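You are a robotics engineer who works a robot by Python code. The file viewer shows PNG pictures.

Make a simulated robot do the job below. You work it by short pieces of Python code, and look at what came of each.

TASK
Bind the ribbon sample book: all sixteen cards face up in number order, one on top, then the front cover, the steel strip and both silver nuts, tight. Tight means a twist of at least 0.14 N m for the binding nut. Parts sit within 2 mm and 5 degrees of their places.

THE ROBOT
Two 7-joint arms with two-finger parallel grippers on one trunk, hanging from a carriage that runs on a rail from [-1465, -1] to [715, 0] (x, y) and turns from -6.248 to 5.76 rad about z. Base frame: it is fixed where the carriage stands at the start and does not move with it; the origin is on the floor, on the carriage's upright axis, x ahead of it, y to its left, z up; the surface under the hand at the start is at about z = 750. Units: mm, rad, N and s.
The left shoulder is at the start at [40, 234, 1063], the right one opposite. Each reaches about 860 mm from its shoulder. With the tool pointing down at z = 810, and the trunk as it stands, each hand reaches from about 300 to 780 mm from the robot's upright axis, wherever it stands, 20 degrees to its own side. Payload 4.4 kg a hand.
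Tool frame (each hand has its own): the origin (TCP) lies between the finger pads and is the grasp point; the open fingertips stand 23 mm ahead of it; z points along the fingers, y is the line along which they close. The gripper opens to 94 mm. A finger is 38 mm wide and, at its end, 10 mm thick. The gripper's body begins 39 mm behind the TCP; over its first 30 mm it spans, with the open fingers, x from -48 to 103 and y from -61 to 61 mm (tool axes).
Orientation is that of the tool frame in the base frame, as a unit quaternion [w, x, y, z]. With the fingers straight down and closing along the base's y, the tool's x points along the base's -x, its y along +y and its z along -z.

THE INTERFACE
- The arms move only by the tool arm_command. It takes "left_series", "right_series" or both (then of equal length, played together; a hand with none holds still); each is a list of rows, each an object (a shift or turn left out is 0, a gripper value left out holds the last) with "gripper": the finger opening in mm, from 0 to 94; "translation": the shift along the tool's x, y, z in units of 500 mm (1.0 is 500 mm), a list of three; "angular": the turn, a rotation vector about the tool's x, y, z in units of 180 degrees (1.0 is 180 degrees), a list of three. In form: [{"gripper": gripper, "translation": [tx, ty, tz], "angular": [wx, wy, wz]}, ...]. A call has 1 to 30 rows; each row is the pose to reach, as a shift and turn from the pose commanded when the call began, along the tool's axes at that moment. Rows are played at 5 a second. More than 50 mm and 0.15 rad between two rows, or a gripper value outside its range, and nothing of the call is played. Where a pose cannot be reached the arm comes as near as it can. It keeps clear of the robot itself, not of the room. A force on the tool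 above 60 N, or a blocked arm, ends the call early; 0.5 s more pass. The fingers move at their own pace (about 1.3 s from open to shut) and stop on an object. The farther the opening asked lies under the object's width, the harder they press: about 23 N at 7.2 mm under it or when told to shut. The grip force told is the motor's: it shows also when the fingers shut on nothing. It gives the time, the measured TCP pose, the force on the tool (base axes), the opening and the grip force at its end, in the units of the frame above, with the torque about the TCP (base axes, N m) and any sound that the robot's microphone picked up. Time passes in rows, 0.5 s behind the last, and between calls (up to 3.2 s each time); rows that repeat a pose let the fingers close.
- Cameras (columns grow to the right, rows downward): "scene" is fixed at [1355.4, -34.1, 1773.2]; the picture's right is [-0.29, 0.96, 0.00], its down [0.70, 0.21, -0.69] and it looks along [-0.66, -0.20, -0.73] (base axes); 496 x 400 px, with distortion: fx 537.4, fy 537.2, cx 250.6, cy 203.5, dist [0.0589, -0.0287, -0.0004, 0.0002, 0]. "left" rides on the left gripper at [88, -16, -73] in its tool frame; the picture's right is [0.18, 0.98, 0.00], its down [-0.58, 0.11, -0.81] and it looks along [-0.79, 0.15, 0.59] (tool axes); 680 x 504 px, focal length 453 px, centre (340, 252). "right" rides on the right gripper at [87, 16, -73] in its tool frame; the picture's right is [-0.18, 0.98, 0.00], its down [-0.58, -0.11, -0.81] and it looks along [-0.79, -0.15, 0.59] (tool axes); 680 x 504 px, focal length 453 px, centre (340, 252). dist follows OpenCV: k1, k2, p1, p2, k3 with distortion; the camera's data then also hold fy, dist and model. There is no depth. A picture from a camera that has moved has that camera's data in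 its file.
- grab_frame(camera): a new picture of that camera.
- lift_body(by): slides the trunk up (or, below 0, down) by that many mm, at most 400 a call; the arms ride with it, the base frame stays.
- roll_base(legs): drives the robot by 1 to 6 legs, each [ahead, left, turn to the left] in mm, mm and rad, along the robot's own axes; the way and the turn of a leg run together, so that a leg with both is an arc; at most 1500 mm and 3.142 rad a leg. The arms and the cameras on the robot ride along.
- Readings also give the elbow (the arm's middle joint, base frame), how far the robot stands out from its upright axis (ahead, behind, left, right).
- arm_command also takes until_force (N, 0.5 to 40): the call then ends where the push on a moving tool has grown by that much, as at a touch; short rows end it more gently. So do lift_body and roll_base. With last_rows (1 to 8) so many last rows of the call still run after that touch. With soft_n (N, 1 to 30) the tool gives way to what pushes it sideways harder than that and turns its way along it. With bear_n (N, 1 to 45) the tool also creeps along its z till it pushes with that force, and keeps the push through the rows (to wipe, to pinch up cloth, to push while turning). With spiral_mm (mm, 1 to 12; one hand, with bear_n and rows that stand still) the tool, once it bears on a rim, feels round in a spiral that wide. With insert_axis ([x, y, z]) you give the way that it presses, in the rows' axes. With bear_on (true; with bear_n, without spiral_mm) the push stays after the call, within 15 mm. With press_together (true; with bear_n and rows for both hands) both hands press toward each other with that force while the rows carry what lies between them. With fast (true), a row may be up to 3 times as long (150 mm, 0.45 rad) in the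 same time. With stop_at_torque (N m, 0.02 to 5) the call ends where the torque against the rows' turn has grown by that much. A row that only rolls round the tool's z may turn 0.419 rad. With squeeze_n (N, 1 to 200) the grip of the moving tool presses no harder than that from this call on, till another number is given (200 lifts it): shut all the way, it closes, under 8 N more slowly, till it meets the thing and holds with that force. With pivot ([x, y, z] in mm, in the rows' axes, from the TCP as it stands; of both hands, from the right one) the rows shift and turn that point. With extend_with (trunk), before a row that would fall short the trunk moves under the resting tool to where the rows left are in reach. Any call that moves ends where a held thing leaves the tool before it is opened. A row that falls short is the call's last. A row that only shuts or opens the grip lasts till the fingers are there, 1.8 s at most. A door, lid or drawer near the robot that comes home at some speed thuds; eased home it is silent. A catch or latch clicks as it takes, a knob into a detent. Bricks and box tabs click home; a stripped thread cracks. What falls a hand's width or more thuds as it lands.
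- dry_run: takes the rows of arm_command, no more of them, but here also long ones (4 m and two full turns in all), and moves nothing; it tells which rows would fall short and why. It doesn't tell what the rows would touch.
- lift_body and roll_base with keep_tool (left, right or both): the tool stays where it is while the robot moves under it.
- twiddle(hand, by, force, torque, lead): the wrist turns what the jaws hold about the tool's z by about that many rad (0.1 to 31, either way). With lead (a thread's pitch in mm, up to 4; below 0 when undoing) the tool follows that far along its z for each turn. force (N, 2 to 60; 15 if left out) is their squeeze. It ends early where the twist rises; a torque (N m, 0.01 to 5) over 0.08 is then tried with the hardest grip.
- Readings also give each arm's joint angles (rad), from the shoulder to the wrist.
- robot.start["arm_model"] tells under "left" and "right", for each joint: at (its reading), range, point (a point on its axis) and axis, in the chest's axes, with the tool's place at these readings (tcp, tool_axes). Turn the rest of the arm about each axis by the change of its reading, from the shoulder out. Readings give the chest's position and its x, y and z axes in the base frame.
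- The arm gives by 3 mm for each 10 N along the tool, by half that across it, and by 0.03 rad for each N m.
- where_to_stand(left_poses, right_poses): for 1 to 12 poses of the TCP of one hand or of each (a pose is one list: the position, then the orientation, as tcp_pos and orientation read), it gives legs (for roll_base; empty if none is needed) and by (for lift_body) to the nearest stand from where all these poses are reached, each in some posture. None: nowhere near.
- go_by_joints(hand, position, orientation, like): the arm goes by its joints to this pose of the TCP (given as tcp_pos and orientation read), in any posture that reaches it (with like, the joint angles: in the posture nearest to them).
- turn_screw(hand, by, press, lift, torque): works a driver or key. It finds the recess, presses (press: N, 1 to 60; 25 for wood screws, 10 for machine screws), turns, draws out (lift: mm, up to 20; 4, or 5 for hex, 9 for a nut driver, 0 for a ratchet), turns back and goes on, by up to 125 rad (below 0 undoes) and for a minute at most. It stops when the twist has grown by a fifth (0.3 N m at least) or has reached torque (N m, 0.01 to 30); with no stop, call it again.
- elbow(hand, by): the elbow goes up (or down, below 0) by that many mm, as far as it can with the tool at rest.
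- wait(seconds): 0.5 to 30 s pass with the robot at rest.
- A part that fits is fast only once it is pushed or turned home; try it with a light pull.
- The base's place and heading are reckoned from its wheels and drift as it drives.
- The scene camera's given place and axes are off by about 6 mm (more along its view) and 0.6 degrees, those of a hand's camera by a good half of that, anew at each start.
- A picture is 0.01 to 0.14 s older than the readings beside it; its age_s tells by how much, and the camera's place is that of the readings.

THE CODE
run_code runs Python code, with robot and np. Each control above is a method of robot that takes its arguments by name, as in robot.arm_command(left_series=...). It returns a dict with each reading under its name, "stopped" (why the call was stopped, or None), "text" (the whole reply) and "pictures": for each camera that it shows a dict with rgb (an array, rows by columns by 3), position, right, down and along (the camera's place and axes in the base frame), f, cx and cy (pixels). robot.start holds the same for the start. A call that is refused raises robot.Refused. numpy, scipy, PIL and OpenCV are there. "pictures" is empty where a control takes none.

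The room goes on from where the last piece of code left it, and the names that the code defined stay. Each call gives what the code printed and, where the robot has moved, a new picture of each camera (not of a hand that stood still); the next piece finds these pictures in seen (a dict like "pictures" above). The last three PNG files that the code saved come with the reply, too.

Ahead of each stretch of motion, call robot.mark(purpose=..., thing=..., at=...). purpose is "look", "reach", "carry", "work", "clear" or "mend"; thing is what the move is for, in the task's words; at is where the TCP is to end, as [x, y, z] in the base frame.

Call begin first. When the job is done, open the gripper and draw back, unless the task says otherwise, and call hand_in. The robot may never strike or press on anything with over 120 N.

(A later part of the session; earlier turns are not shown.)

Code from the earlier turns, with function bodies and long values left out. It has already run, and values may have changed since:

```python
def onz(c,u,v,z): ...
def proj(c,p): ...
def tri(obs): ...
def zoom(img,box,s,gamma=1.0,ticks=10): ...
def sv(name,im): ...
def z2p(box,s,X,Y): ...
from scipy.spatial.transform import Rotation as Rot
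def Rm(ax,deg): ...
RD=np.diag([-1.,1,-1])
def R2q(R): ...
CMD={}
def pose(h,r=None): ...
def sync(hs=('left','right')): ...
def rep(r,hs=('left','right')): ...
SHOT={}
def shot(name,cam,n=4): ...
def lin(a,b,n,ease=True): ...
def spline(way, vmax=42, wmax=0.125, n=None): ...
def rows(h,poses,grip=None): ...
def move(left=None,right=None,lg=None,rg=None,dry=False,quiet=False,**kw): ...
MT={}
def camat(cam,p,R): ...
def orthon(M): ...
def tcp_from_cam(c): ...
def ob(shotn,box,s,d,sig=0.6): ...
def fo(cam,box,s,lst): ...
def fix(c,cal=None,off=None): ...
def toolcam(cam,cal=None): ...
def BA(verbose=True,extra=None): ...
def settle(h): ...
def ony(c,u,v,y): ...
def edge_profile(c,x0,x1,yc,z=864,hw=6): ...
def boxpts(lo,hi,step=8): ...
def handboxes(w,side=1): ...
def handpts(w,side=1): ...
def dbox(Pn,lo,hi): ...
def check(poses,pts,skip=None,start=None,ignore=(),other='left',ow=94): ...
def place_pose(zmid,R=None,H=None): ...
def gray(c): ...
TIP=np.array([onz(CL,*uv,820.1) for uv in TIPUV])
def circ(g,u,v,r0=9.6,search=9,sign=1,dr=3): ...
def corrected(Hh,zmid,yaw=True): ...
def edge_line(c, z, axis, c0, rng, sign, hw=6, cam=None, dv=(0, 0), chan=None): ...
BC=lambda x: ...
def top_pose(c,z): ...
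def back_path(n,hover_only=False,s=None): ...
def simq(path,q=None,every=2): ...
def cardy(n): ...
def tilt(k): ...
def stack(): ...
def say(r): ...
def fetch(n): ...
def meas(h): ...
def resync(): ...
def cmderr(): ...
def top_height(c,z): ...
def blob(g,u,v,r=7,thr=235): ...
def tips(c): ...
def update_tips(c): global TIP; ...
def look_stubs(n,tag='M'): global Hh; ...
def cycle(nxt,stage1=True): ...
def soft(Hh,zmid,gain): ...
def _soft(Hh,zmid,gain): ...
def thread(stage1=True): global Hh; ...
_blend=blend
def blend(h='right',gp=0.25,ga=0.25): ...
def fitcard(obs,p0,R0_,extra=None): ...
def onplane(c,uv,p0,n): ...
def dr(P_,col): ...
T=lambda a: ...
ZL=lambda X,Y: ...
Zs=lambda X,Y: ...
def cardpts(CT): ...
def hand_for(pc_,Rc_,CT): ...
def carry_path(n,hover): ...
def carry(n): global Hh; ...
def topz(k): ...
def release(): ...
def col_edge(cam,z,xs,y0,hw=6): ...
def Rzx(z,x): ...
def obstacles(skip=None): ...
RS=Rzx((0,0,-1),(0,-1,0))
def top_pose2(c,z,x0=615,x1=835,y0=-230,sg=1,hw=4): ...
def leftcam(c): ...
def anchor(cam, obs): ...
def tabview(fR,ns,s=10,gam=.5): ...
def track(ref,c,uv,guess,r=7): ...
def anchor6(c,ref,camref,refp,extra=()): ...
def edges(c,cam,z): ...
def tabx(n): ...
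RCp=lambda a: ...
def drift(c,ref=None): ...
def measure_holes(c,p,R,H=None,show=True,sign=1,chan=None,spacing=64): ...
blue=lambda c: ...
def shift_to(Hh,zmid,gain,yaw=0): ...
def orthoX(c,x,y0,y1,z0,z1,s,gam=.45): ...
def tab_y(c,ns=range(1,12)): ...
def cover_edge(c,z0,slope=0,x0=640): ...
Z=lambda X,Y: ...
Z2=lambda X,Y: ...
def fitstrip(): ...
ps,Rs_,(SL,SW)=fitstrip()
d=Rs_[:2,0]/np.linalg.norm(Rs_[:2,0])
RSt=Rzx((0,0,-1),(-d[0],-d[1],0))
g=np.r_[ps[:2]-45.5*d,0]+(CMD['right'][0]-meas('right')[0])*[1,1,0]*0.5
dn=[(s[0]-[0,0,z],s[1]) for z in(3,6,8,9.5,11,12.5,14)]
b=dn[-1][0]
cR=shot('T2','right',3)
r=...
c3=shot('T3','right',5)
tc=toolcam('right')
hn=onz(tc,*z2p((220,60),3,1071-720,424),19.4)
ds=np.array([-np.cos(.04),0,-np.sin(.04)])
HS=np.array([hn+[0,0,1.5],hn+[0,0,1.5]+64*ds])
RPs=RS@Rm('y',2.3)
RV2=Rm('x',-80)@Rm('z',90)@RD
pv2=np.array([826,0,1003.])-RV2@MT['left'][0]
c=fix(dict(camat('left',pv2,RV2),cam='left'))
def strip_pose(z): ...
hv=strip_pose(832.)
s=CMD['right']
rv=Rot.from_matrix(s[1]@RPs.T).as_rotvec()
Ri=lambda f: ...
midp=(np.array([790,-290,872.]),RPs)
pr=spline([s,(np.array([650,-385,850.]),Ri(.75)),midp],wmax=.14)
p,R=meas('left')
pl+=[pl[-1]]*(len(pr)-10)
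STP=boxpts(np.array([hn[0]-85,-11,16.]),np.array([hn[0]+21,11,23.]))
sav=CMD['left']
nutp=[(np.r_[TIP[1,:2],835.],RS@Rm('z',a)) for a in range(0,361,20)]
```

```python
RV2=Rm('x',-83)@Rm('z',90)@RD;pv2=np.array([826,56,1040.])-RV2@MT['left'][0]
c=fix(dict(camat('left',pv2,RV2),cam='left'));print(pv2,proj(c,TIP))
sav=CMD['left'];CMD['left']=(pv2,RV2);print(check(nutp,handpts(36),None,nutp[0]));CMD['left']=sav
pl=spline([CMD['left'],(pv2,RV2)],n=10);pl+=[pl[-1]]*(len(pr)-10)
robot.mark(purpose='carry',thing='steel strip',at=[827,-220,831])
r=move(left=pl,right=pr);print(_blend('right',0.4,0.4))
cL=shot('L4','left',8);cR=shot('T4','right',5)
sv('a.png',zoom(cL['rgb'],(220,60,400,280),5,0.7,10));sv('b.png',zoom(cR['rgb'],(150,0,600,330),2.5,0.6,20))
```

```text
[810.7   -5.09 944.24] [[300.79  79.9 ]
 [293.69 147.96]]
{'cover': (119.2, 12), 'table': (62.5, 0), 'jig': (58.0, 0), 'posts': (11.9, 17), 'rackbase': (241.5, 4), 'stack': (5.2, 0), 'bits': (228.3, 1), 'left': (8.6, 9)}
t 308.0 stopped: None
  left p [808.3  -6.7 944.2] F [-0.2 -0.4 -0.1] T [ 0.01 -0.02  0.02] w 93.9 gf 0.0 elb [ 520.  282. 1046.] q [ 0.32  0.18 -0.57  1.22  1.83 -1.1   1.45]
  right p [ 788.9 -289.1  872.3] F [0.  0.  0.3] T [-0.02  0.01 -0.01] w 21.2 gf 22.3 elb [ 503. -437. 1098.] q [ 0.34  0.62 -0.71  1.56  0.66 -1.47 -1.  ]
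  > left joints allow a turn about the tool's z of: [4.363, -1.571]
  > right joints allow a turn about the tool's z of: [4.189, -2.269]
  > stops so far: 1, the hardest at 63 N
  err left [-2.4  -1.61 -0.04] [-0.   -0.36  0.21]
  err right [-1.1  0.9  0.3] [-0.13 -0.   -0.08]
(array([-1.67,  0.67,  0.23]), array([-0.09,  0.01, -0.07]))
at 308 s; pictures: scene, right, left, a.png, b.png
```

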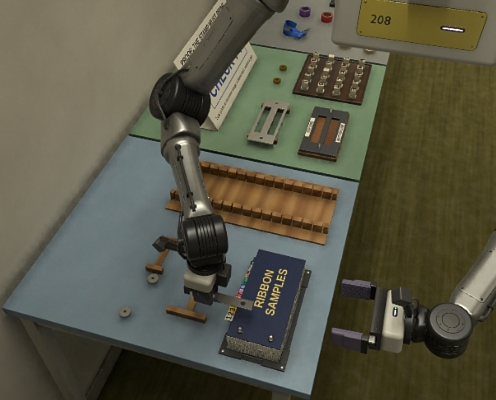

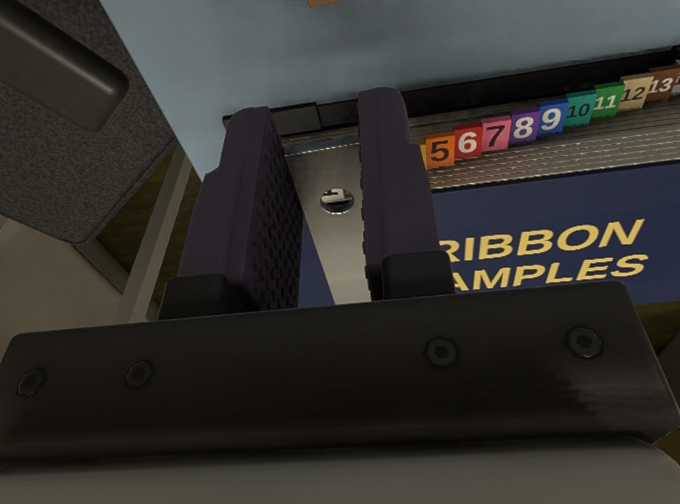

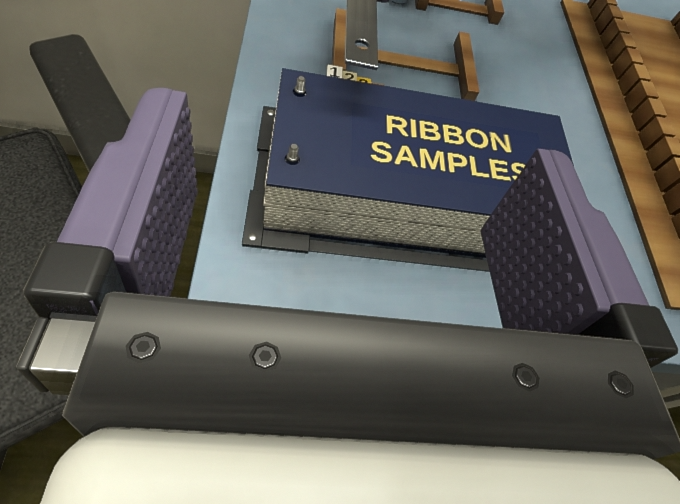

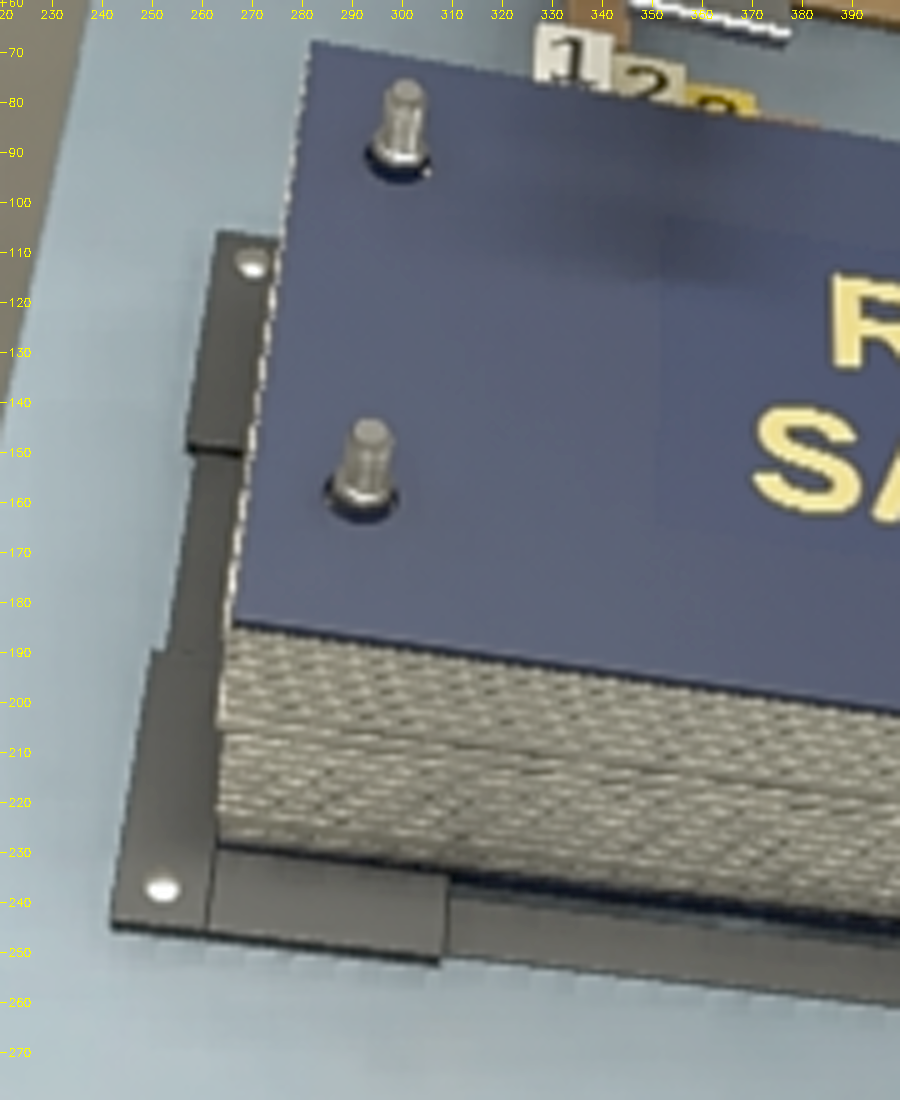

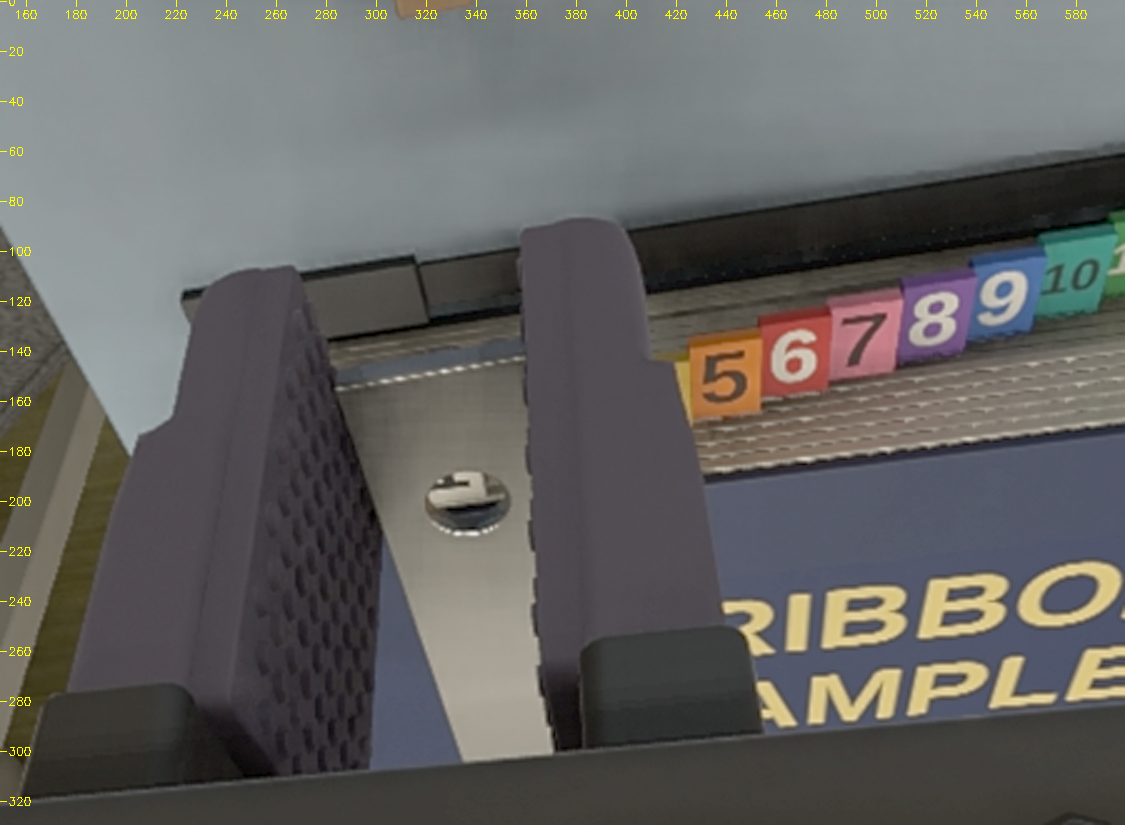

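```python
import inspect
print(meas('right'), CMD['right'])
print(meas('left'))
print(HS, TIP, hv)
for n,c in (('a_l','left'),('a_r','right'),('a_s','scene')):
    r=robot.grab_frame(camera=c)
    from PIL import Image
    Image.fromarray(r['pictures'][c]['rgb']).save(n+'.png')
```

```text
(array([ 788.33, -289.33,  872.23]), array([[-0.  , -1.  , -0.  ],
       [-1.  ,  0.  , -0.04],
       [ 0.04,  0.  , -1.  ]])) (array([ 789.33, -289.73,  872.09]), array([[-0.  , -1.  , -0.  ],
       [-1.  ,  0.  , -0.04],
       [ 0.04,  0.  , -1.  ]]))
(array([809.35,  -5.75, 943.98]), array([[-0.01, -1.  ,  0.  ],
       [-0.12, -0.  , -0.99],
       [ 0.99, -0.01, -0.12]]))
[[-15.12  -0.09  20.9 ]
 [-79.07  -0.09  18.34]] [[ 826.7  -205.89  820.1 ]
 [ 826.83 -141.77  820.1 ]] (array([ 826.67, -220.1 ,  853.49]), array([[ 0.  , -1.  ,  0.  ],
       [-1.  ,  0.  , -0.04],
       [ 0.04,  0.  , -1.  ]]))
at 308 s; pictures: a_l.png, a_r.png, a_s.png
```

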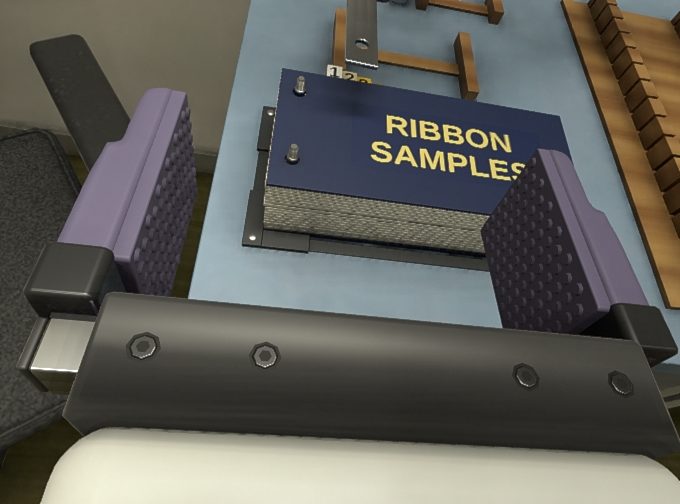

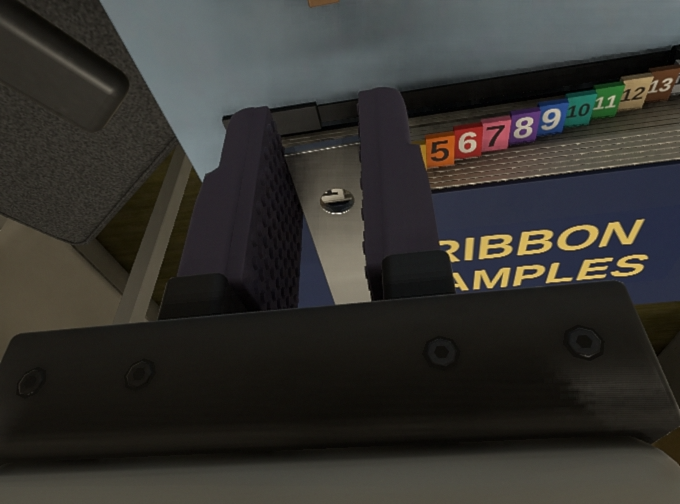

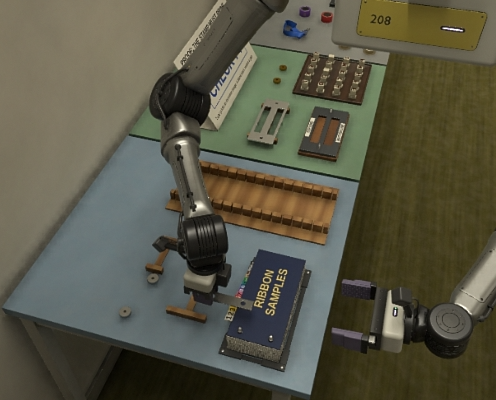

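```python
robot.mark(purpose='carry',thing='steel strip',at=list(map(float,strip_pose(808.5)[0])))
P=spline([CMD['right'],(hv[0]+[-6,-12,10],hv[1]),hv],vmax=30)
r=move(right=P)
print(meas('right'))
cl=shot('S1l','left');cr=shot('S1r','right')
sv('a.png',zoom(cl['rgb'],(230,0,400,180),5))
sv('b.png',zoom(cr['rgb'],(260,120,420,310),5,0.7))
```

```text
t 309.4 stopped: None
  right p [ 826.7 -218.9  854.3] F [ 0.2 -0.4 -0.5] T [-0.02  0.02  0.03] w 21.2 gf 22.9 elb [ 552. -374. 1083.] q [ 0.45  0.44 -0.78  1.37  0.58 -1.47 -0.98]
  > right joints allow a turn about the tool's z of: [3.665, -2.269]
  > stops so far: 1, the hardest at 63 N
  err right [0.03 1.2  0.81] [-0.13 -0.   -0.08]
(array([ 825.75, -219.72,  854.44]), array([[-0.  , -1.  ,  0.  ],
       [-1.  ,  0.  , -0.04],
       [ 0.04, -0.  , -1.  ]]))
at 309 s; pictures: scene, right, a.png, b.png
```

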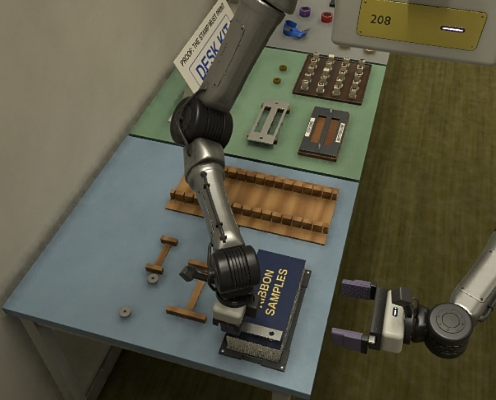

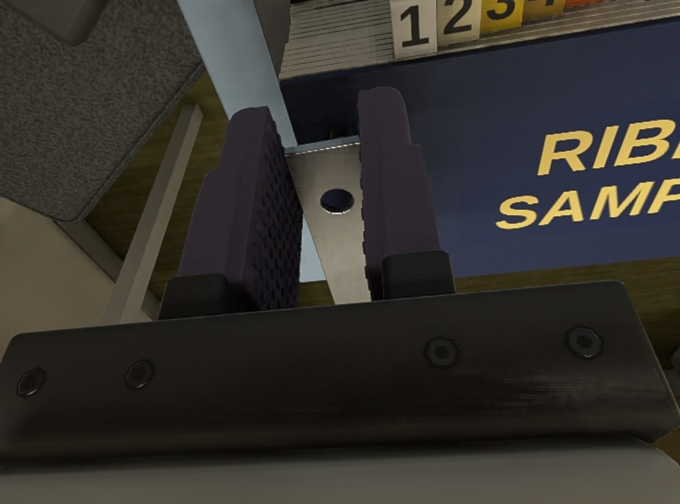

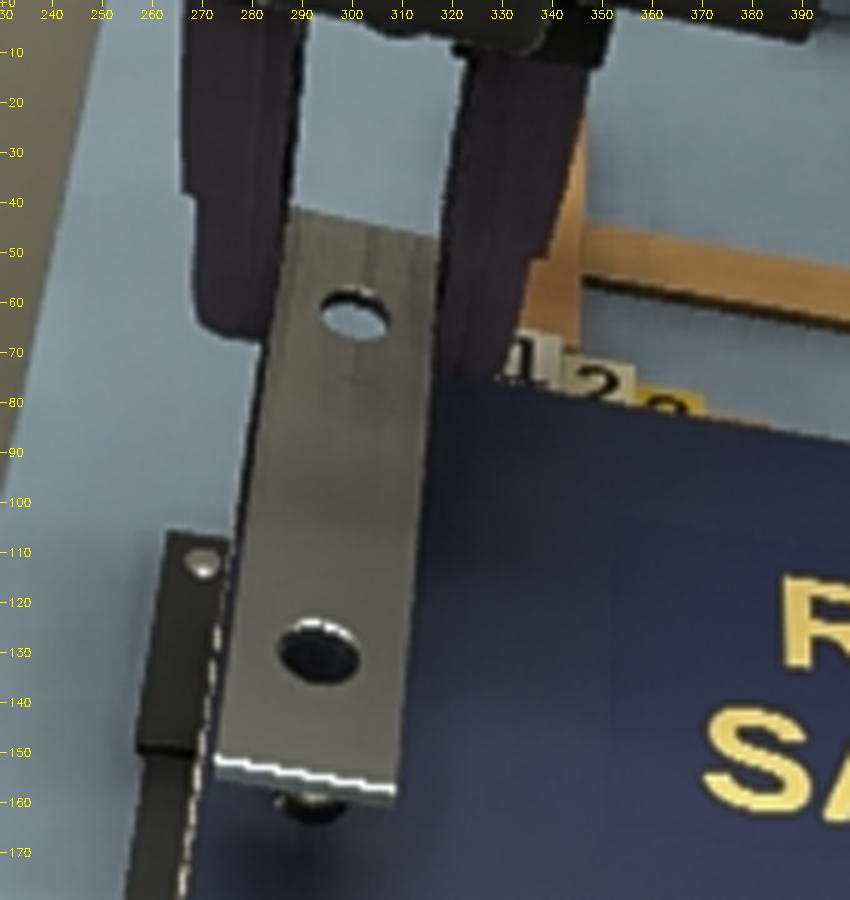

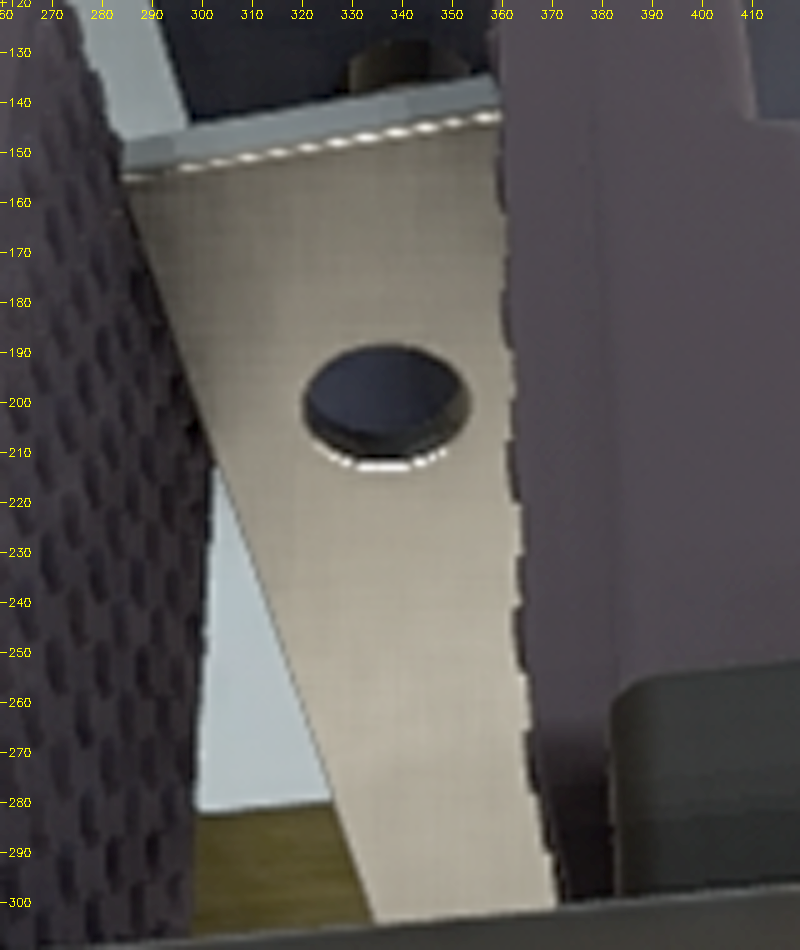

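```python
L4=fix(SHOT['L4'])
CW=anchor(L4,[(TIP[0],(300.9,78)),(TIP[1],(293.5,145.3))])
p,R=meas('right')
Hw=p+HS@R.T;print('model holes',Hw)
for i,uv in enumerate([(300.6,61.9),(293.4,129.7)]):
    for dz in (-2,0,1.5,3):
        print(i,dz,onz(CW,*uv,Hw[i][2]+dz) if True else 0)
cr=fix(SHOT['S1r'])
print('post1 in right cam',[proj(cr,np.r_[TIP[0][:2],z]) for z in (806.4,810.5,820)], 'hole',proj(cr,Hw[0]))
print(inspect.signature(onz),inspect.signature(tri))
a=SHOT['L4']['rgb'];b=SHOT['S1l']['rgb']
sv('a.png',np.hstack([zoom(a,(260,40,330,180),7),zoom(b,(260,40,330,180),7)]))
sv('b.png',zoom(SHOT['S1r']['rgb'],(310,110,370,160),14,0.45))
```

```text
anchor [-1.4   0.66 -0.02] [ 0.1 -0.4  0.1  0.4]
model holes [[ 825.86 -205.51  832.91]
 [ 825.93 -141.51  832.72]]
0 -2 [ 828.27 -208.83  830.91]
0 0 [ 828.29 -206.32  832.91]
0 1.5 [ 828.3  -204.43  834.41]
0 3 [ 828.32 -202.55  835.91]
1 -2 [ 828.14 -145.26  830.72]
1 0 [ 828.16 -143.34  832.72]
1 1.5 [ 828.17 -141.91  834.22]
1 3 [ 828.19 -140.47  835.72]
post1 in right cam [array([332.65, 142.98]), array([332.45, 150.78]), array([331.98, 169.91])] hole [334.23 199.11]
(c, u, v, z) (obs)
at 309 s; pictures: a.png, b.png
```

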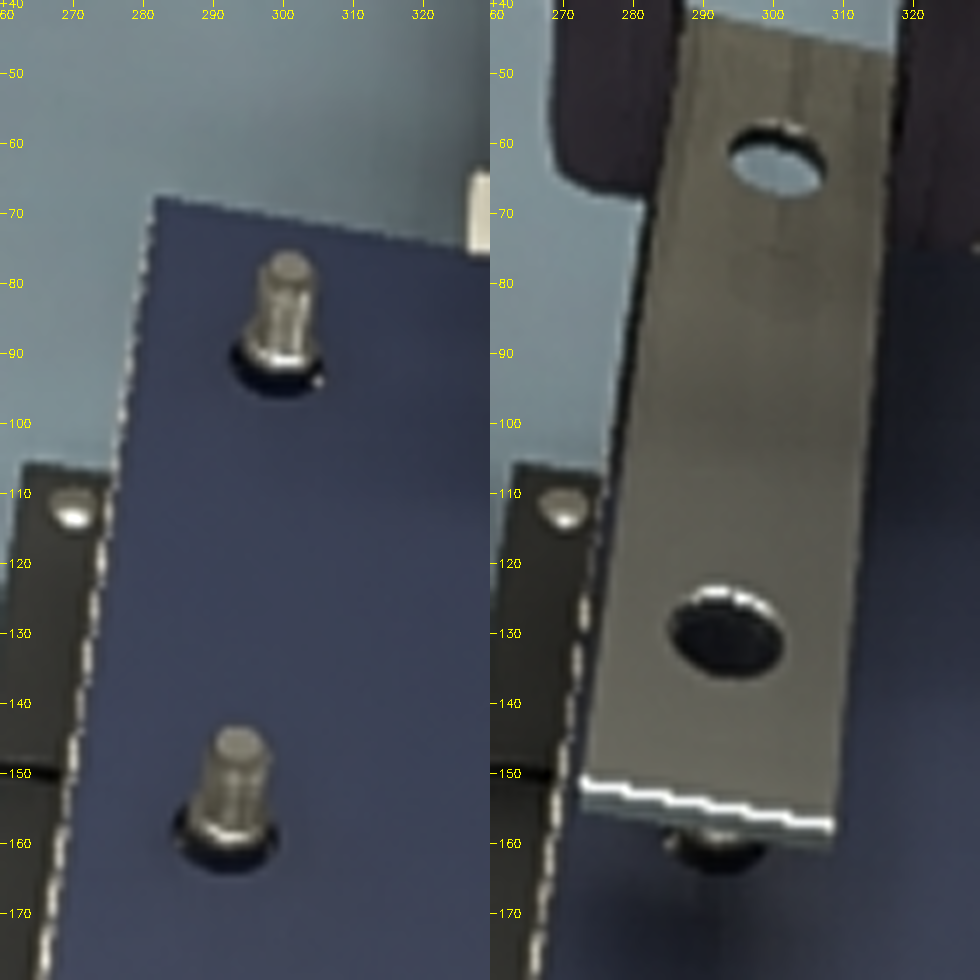

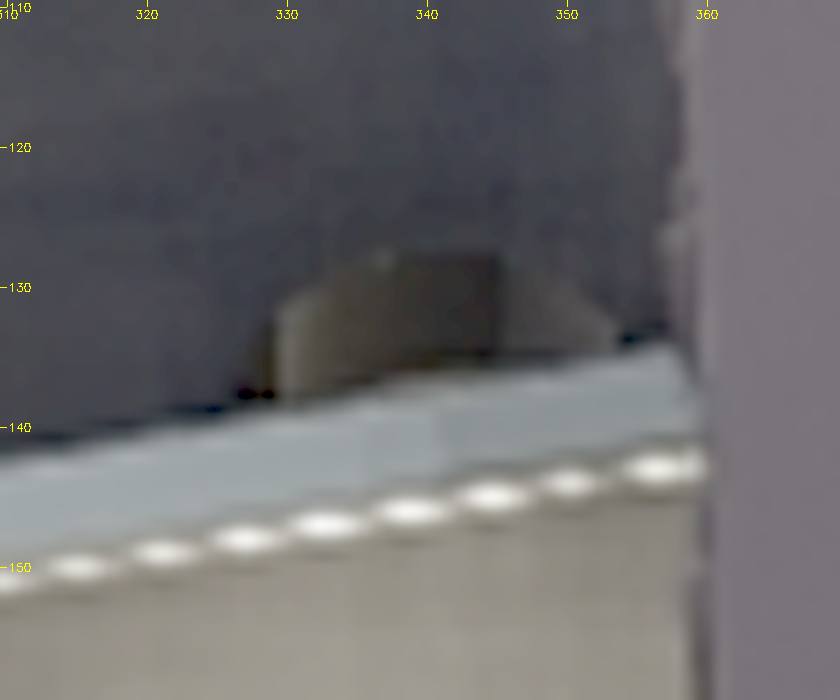

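```python
c0=CMD['right'];pm,_=meas('right')
COR=np.array([-1.4,-1.6,0])
# wanted measured pose = present measured + correction
tgt=np.r_[pm[:2]+COR[:2],0]
mid=(np.r_[tgt[:2],c0[0][2]-7.5],RPs);end=(np.r_[tgt[:2],c0[0][2]-15.5],RPs)
print(c0[0],pm,end[0])
P=lin(c0,mid,2)+lin(mid,end,3,False)
r=move(right=P,until_force=3)
print(meas('right'))
cl=shot('S2l','left');cr=shot('S2r','right')
sv('a.png',zoom(cl['rgb'],(255,40,345,190),7))
sv('b.png',zoom(cr['rgb'],(290,150,390,260),8,0.6))
```

```text
[ 826.67 -220.1   853.49] [ 825.75 -219.72  854.44] [ 824.35 -221.32  837.99]
t 310.8 stopped: None
  right p [ 824.8 -221.1  838.7] F [ 0.8 -0.3 -0.7] T [ 0.01  0.01 -0.01] w 21.2 gf 22.9 elb [ 549. -370. 1077.] q [ 0.44  0.43 -0.79  1.33  0.57 -1.42 -0.99]
  > right joints allow a turn about the tool's z of: [3.84, -2.269]
  > stops so far: 1, the hardest at 63 N
  err right [0.45 0.22 0.71] [-0.13 -0.   -0.08]
(array([ 824.57, -221.56,  838.29]), array([[-0.  , -1.  , -0.  ],
       [-1.  ,  0.  , -0.04],
       [ 0.04,  0.  , -1.  ]]))
at 311 s; pictures: scene, right, a.png, b.png
```

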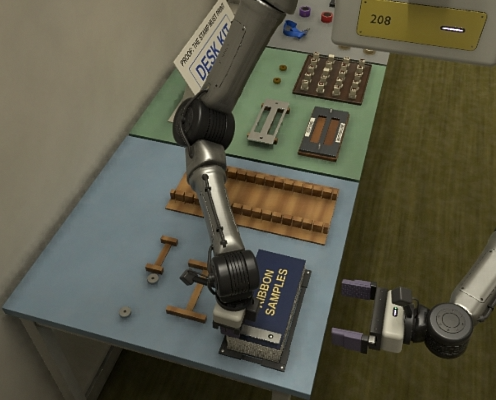

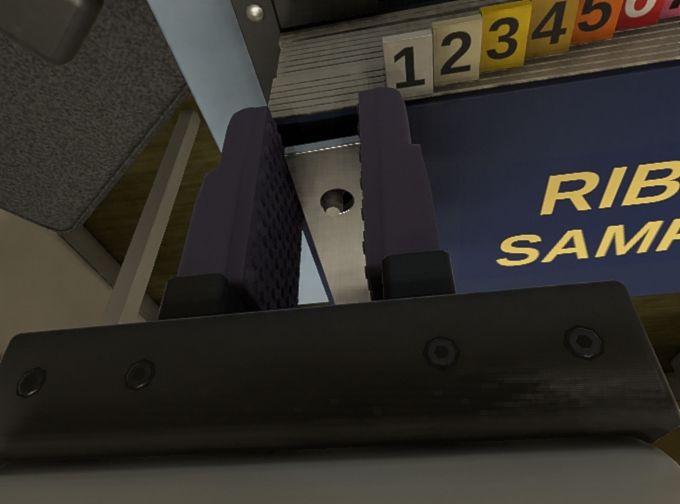

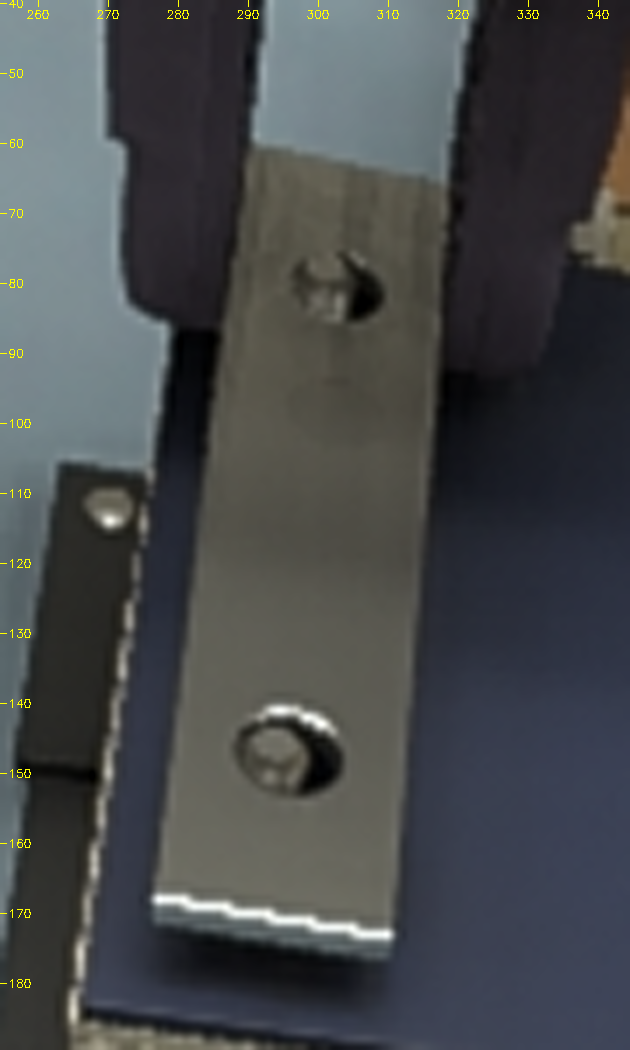

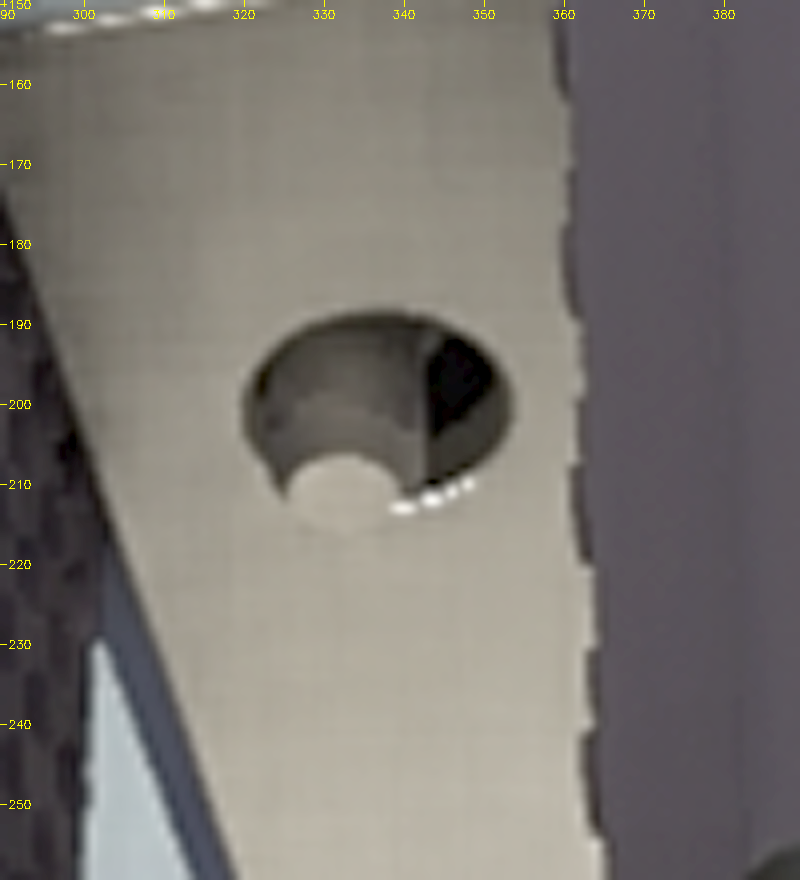

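```python
c0=CMD['right']
xy=c0[0][:2]+[1.1,0.7]
P=[(np.r_[xy,c0[0][2]-1.5],RPs)]+lin((np.r_[xy,c0[0][2]-1.5],RPs),(np.r_[xy,c0[0][2]-10.5],RPs),5,False)
r=move(right=P,until_force=3.5)
print(meas('right'))
cl=shot('S3l','left');cr=shot('S3r','right')
sv('a.png',zoom(cl['rgb'],(255,50,345,200),7))
sv('b.png',zoom(cr['rgb'],(270,120,400,270),6,0.6))
```

```text
t 312.4 stopped: stopped in row 5 (right hand): the force on the tool changed by as much as was asked; the commanded pose now lies on the row's line, as far along as the tool got
  right p [ 826.1 -219.8  832.3] F [-0.1  0.7  0.3] T [-0.03 -0.04  0.  ] w 21.2 gf 22.8 elb [ 548. -369. 1079.] q [ 0.44  0.42 -0.79  1.31  0.57 -1.41 -1.  ]
  > right joints allow a turn about the tool's z of: [3.84, -2.269]
  > stops so far: 1, the hardest at 63 N
  > stopped in row 5 (right hand): the force on the tool changed by as much as was asked; the commanded pose now lies on the row's line, as far along as the tool got
(array([ 825.23, -219.76,  832.95]), array([[-0.  , -1.  ,  0.  ],
       [-1.  ,  0.  , -0.04],
       [ 0.04, -0.  , -1.  ]]))
at 312 s; pictures: scene, right, a.png, b.png
```

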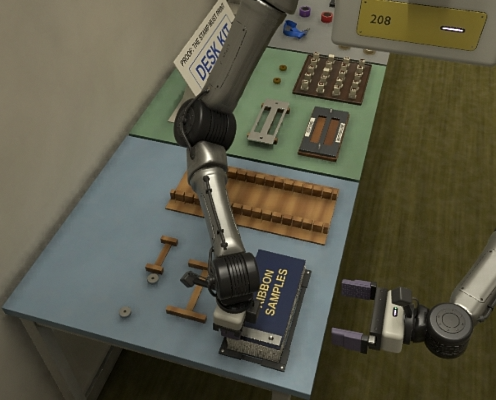

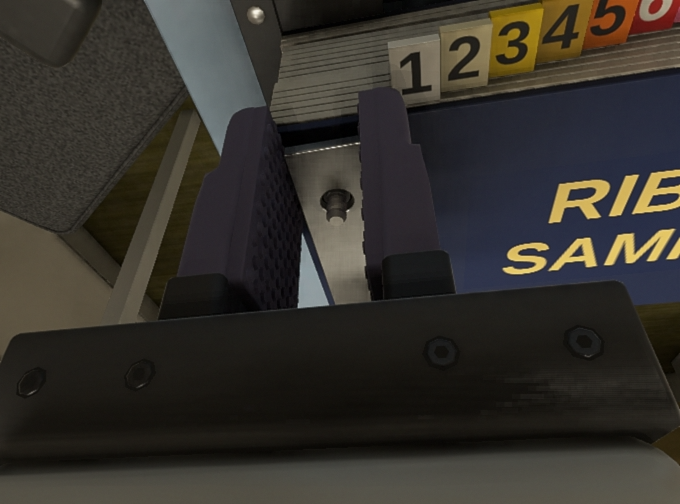

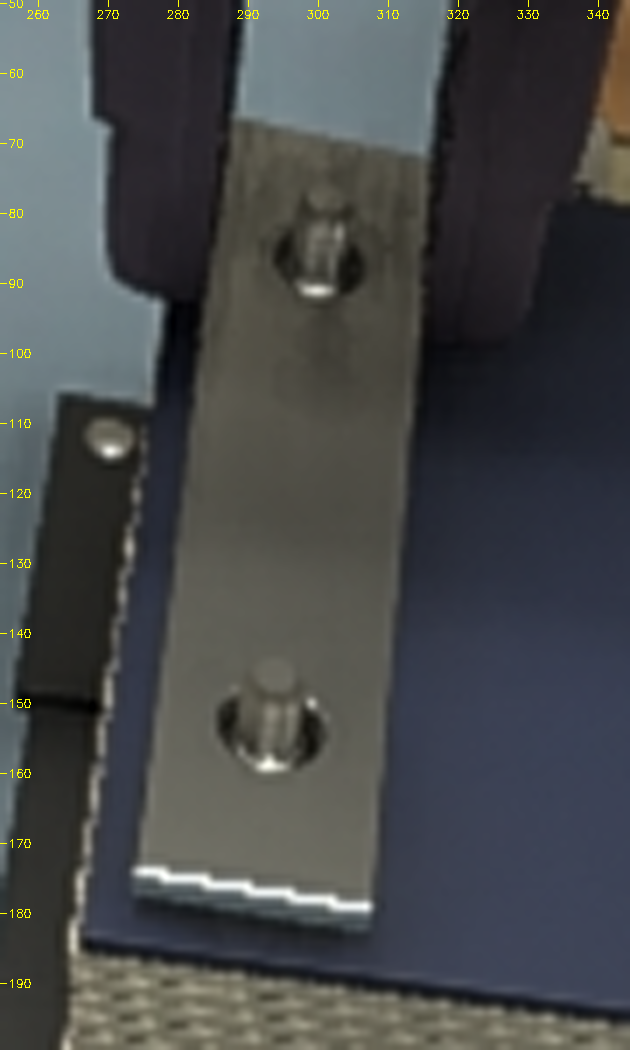

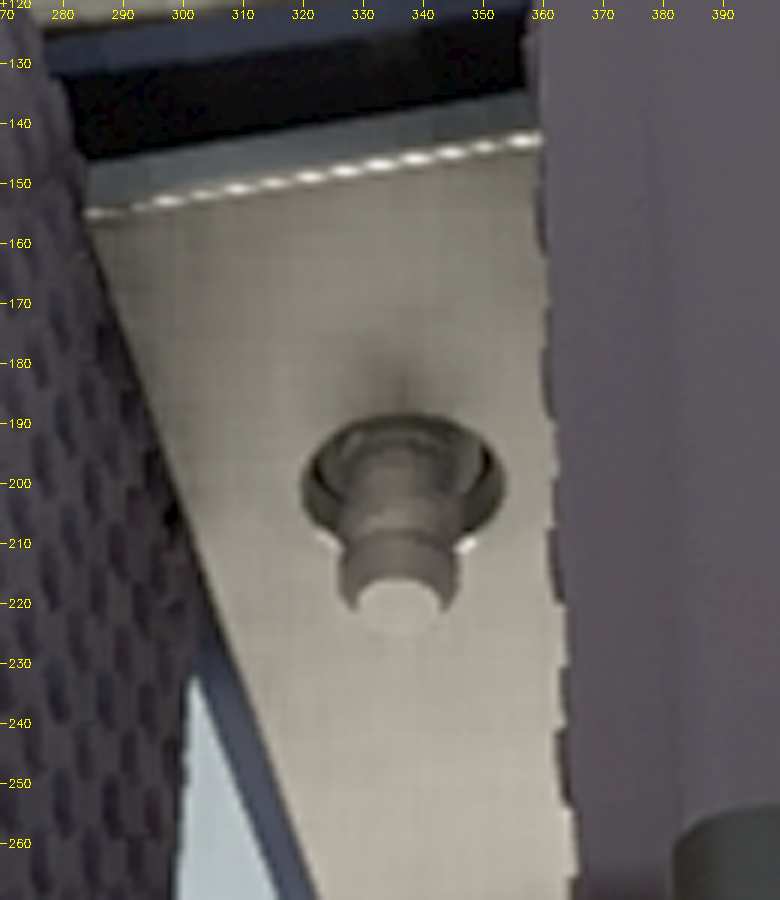

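```python
pm,Rm_=meas('right')
POST1_REF=pm+Rm_@HS[0];print('hole at',POST1_REF)
N2=np.array([825.6,-468.3,759.5]);N1=np.array([727.9,-446.5,759.5])
c0=(CMD['right'][0],RPs)
up=(c0[0]+[0,0,24],RPs)
hvn=(np.r_[N2[:2],803],RS)
P=spline([c0,up,(c0[0]+[0,-45,42],RS),(np.r_[N2[0],N2[1]+45,835],RS),hvn],vmax=40)
print(len(P));
move(right=P+[(np.r_[N2[:2],775],RS)],dry=True)
robot.mark(purpose='clear',thing='steel strip',at=list(map(float,up[0])))
r=move(right=[c0],rg=[33])
cl=shot('S4l','left');cr=shot('S4r','right')
sv('a.png',zoom(cl['rgb'],(255,50,345,200),7))
sv('b.png',zoom(cr['rgb'],(250,100,420,290),5,0.6))
```

```text
hole at [ 825.34 -205.53  811.43]
9
every row is in reach
t 313.0 stopped: None
  right p [ 826.2 -219.7  832.4] F [0.2 0.6 0.3] T [ 0.    0.01 -0.01] w 33.1 gf 0.0 elb [ 548. -369. 1079.] q [ 0.44  0.42 -0.79  1.31  0.57 -1.41 -1.  ]
  > right joints allow a turn about the tool's z of: [3.84, -2.269]
  > stops so far: 1, the hardest at 63 N
  err right [0.1 0.1 0.1] [-0.13 -0.   -0.08]
at 313 s; pictures: scene, right, a.png, b.png
```

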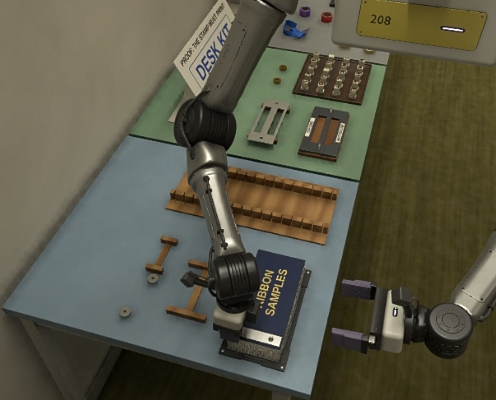

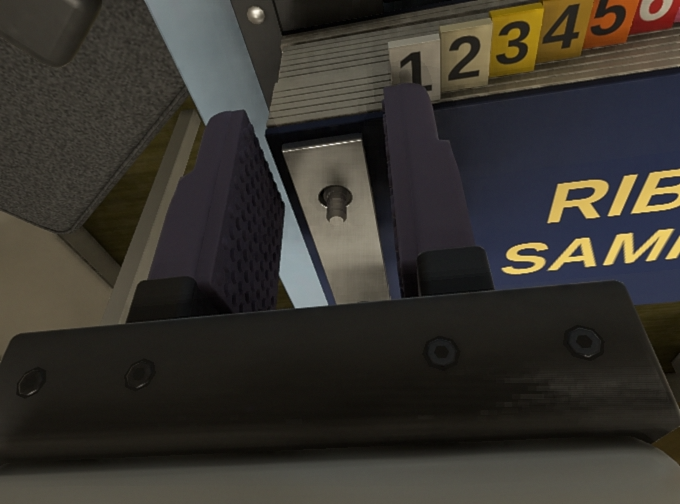

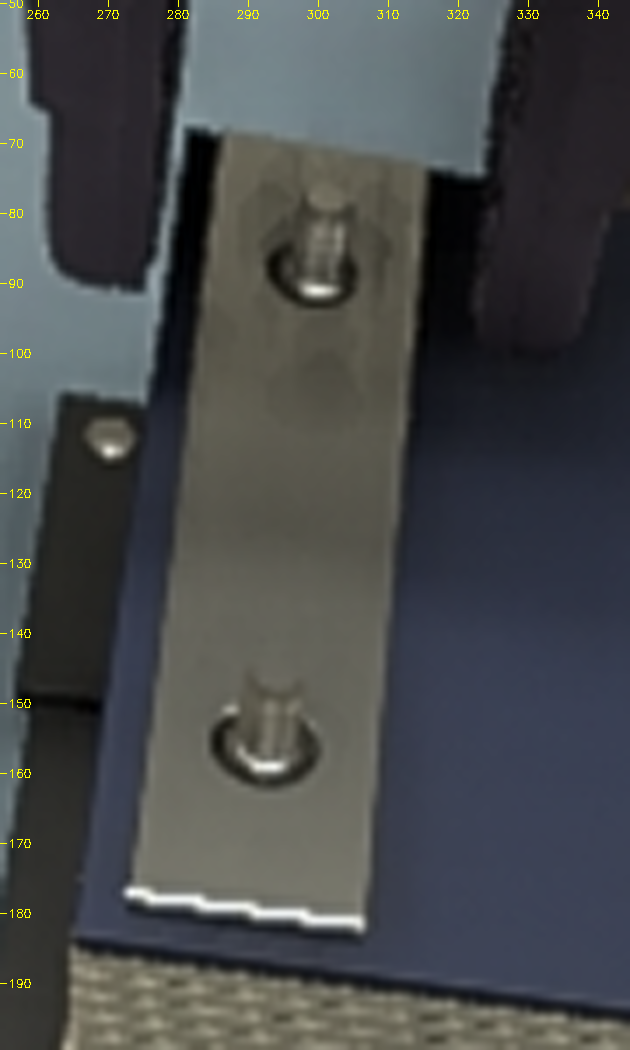

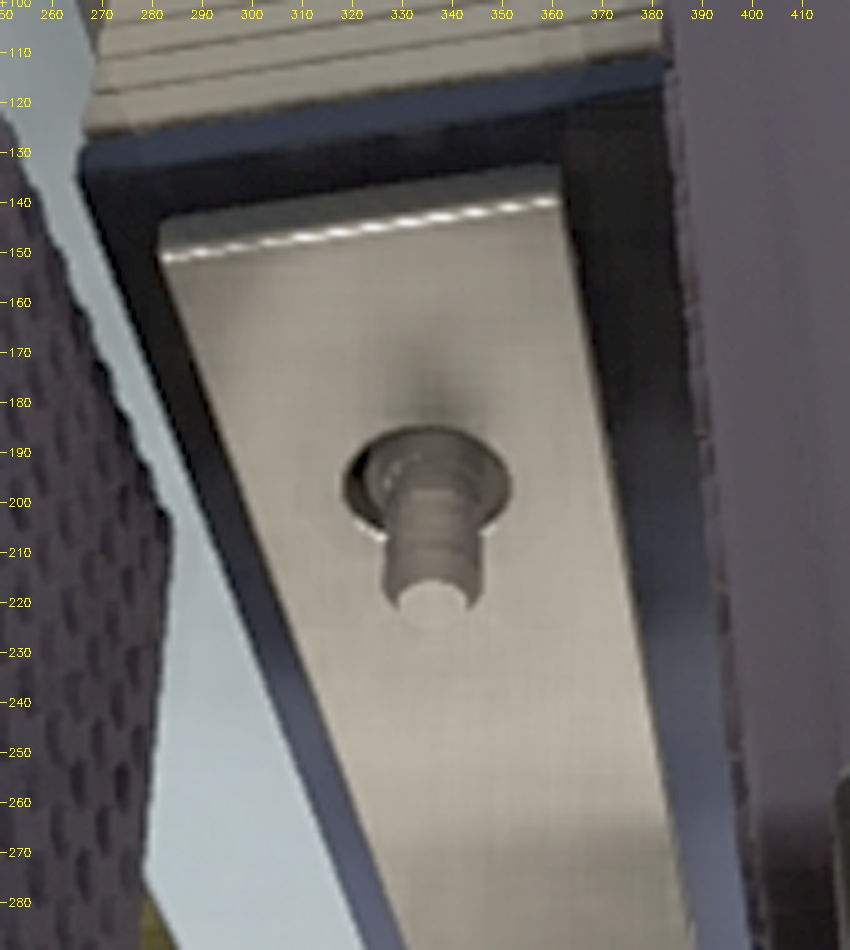

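```python
robot.mark(purpose='reach',thing='silver nut (first)',at=[825.6,-468.3,776.])
g=[33,33]+[44]*(len(P)-2)
r=move(right=P,rg=g)
print(meas('right'))
cl=shot('S5l','left');cr=shot('N1r','right')
sv('a.png',zoom(cl['rgb'],(250,50,345,200),7))
sv('b.png',zoom(cr['rgb'],(240,40,440,240),5,0.8))
```

```text
t 315.3 stopped: None
  right p [ 827.3 -468.8  803.3] F [-0.4  1.   0.6] T [-0.01  0.05  0.02] w 44.4 gf 0.0 elb [ 539. -445. 1122.] q [ 0.46  0.65 -0.64  0.9   0.88 -1.13 -1.58]
  > right joints allow a turn about the tool's z of: [5.411, -1.396]
  > stops so far: 1, the hardest at 63 N
  err right [ 1.7 -0.5  0.3] [0.24 0.08 0.4 ]
(array([ 826.54, -469.1 ,  803.58]), array([[ 0.01, -1.  , -0.  ],
       [-1.  , -0.01,  0.  ],
       [-0.  ,  0.  , -1.  ]]))
at 315 s; pictures: scene, right, a.png, b.png
```

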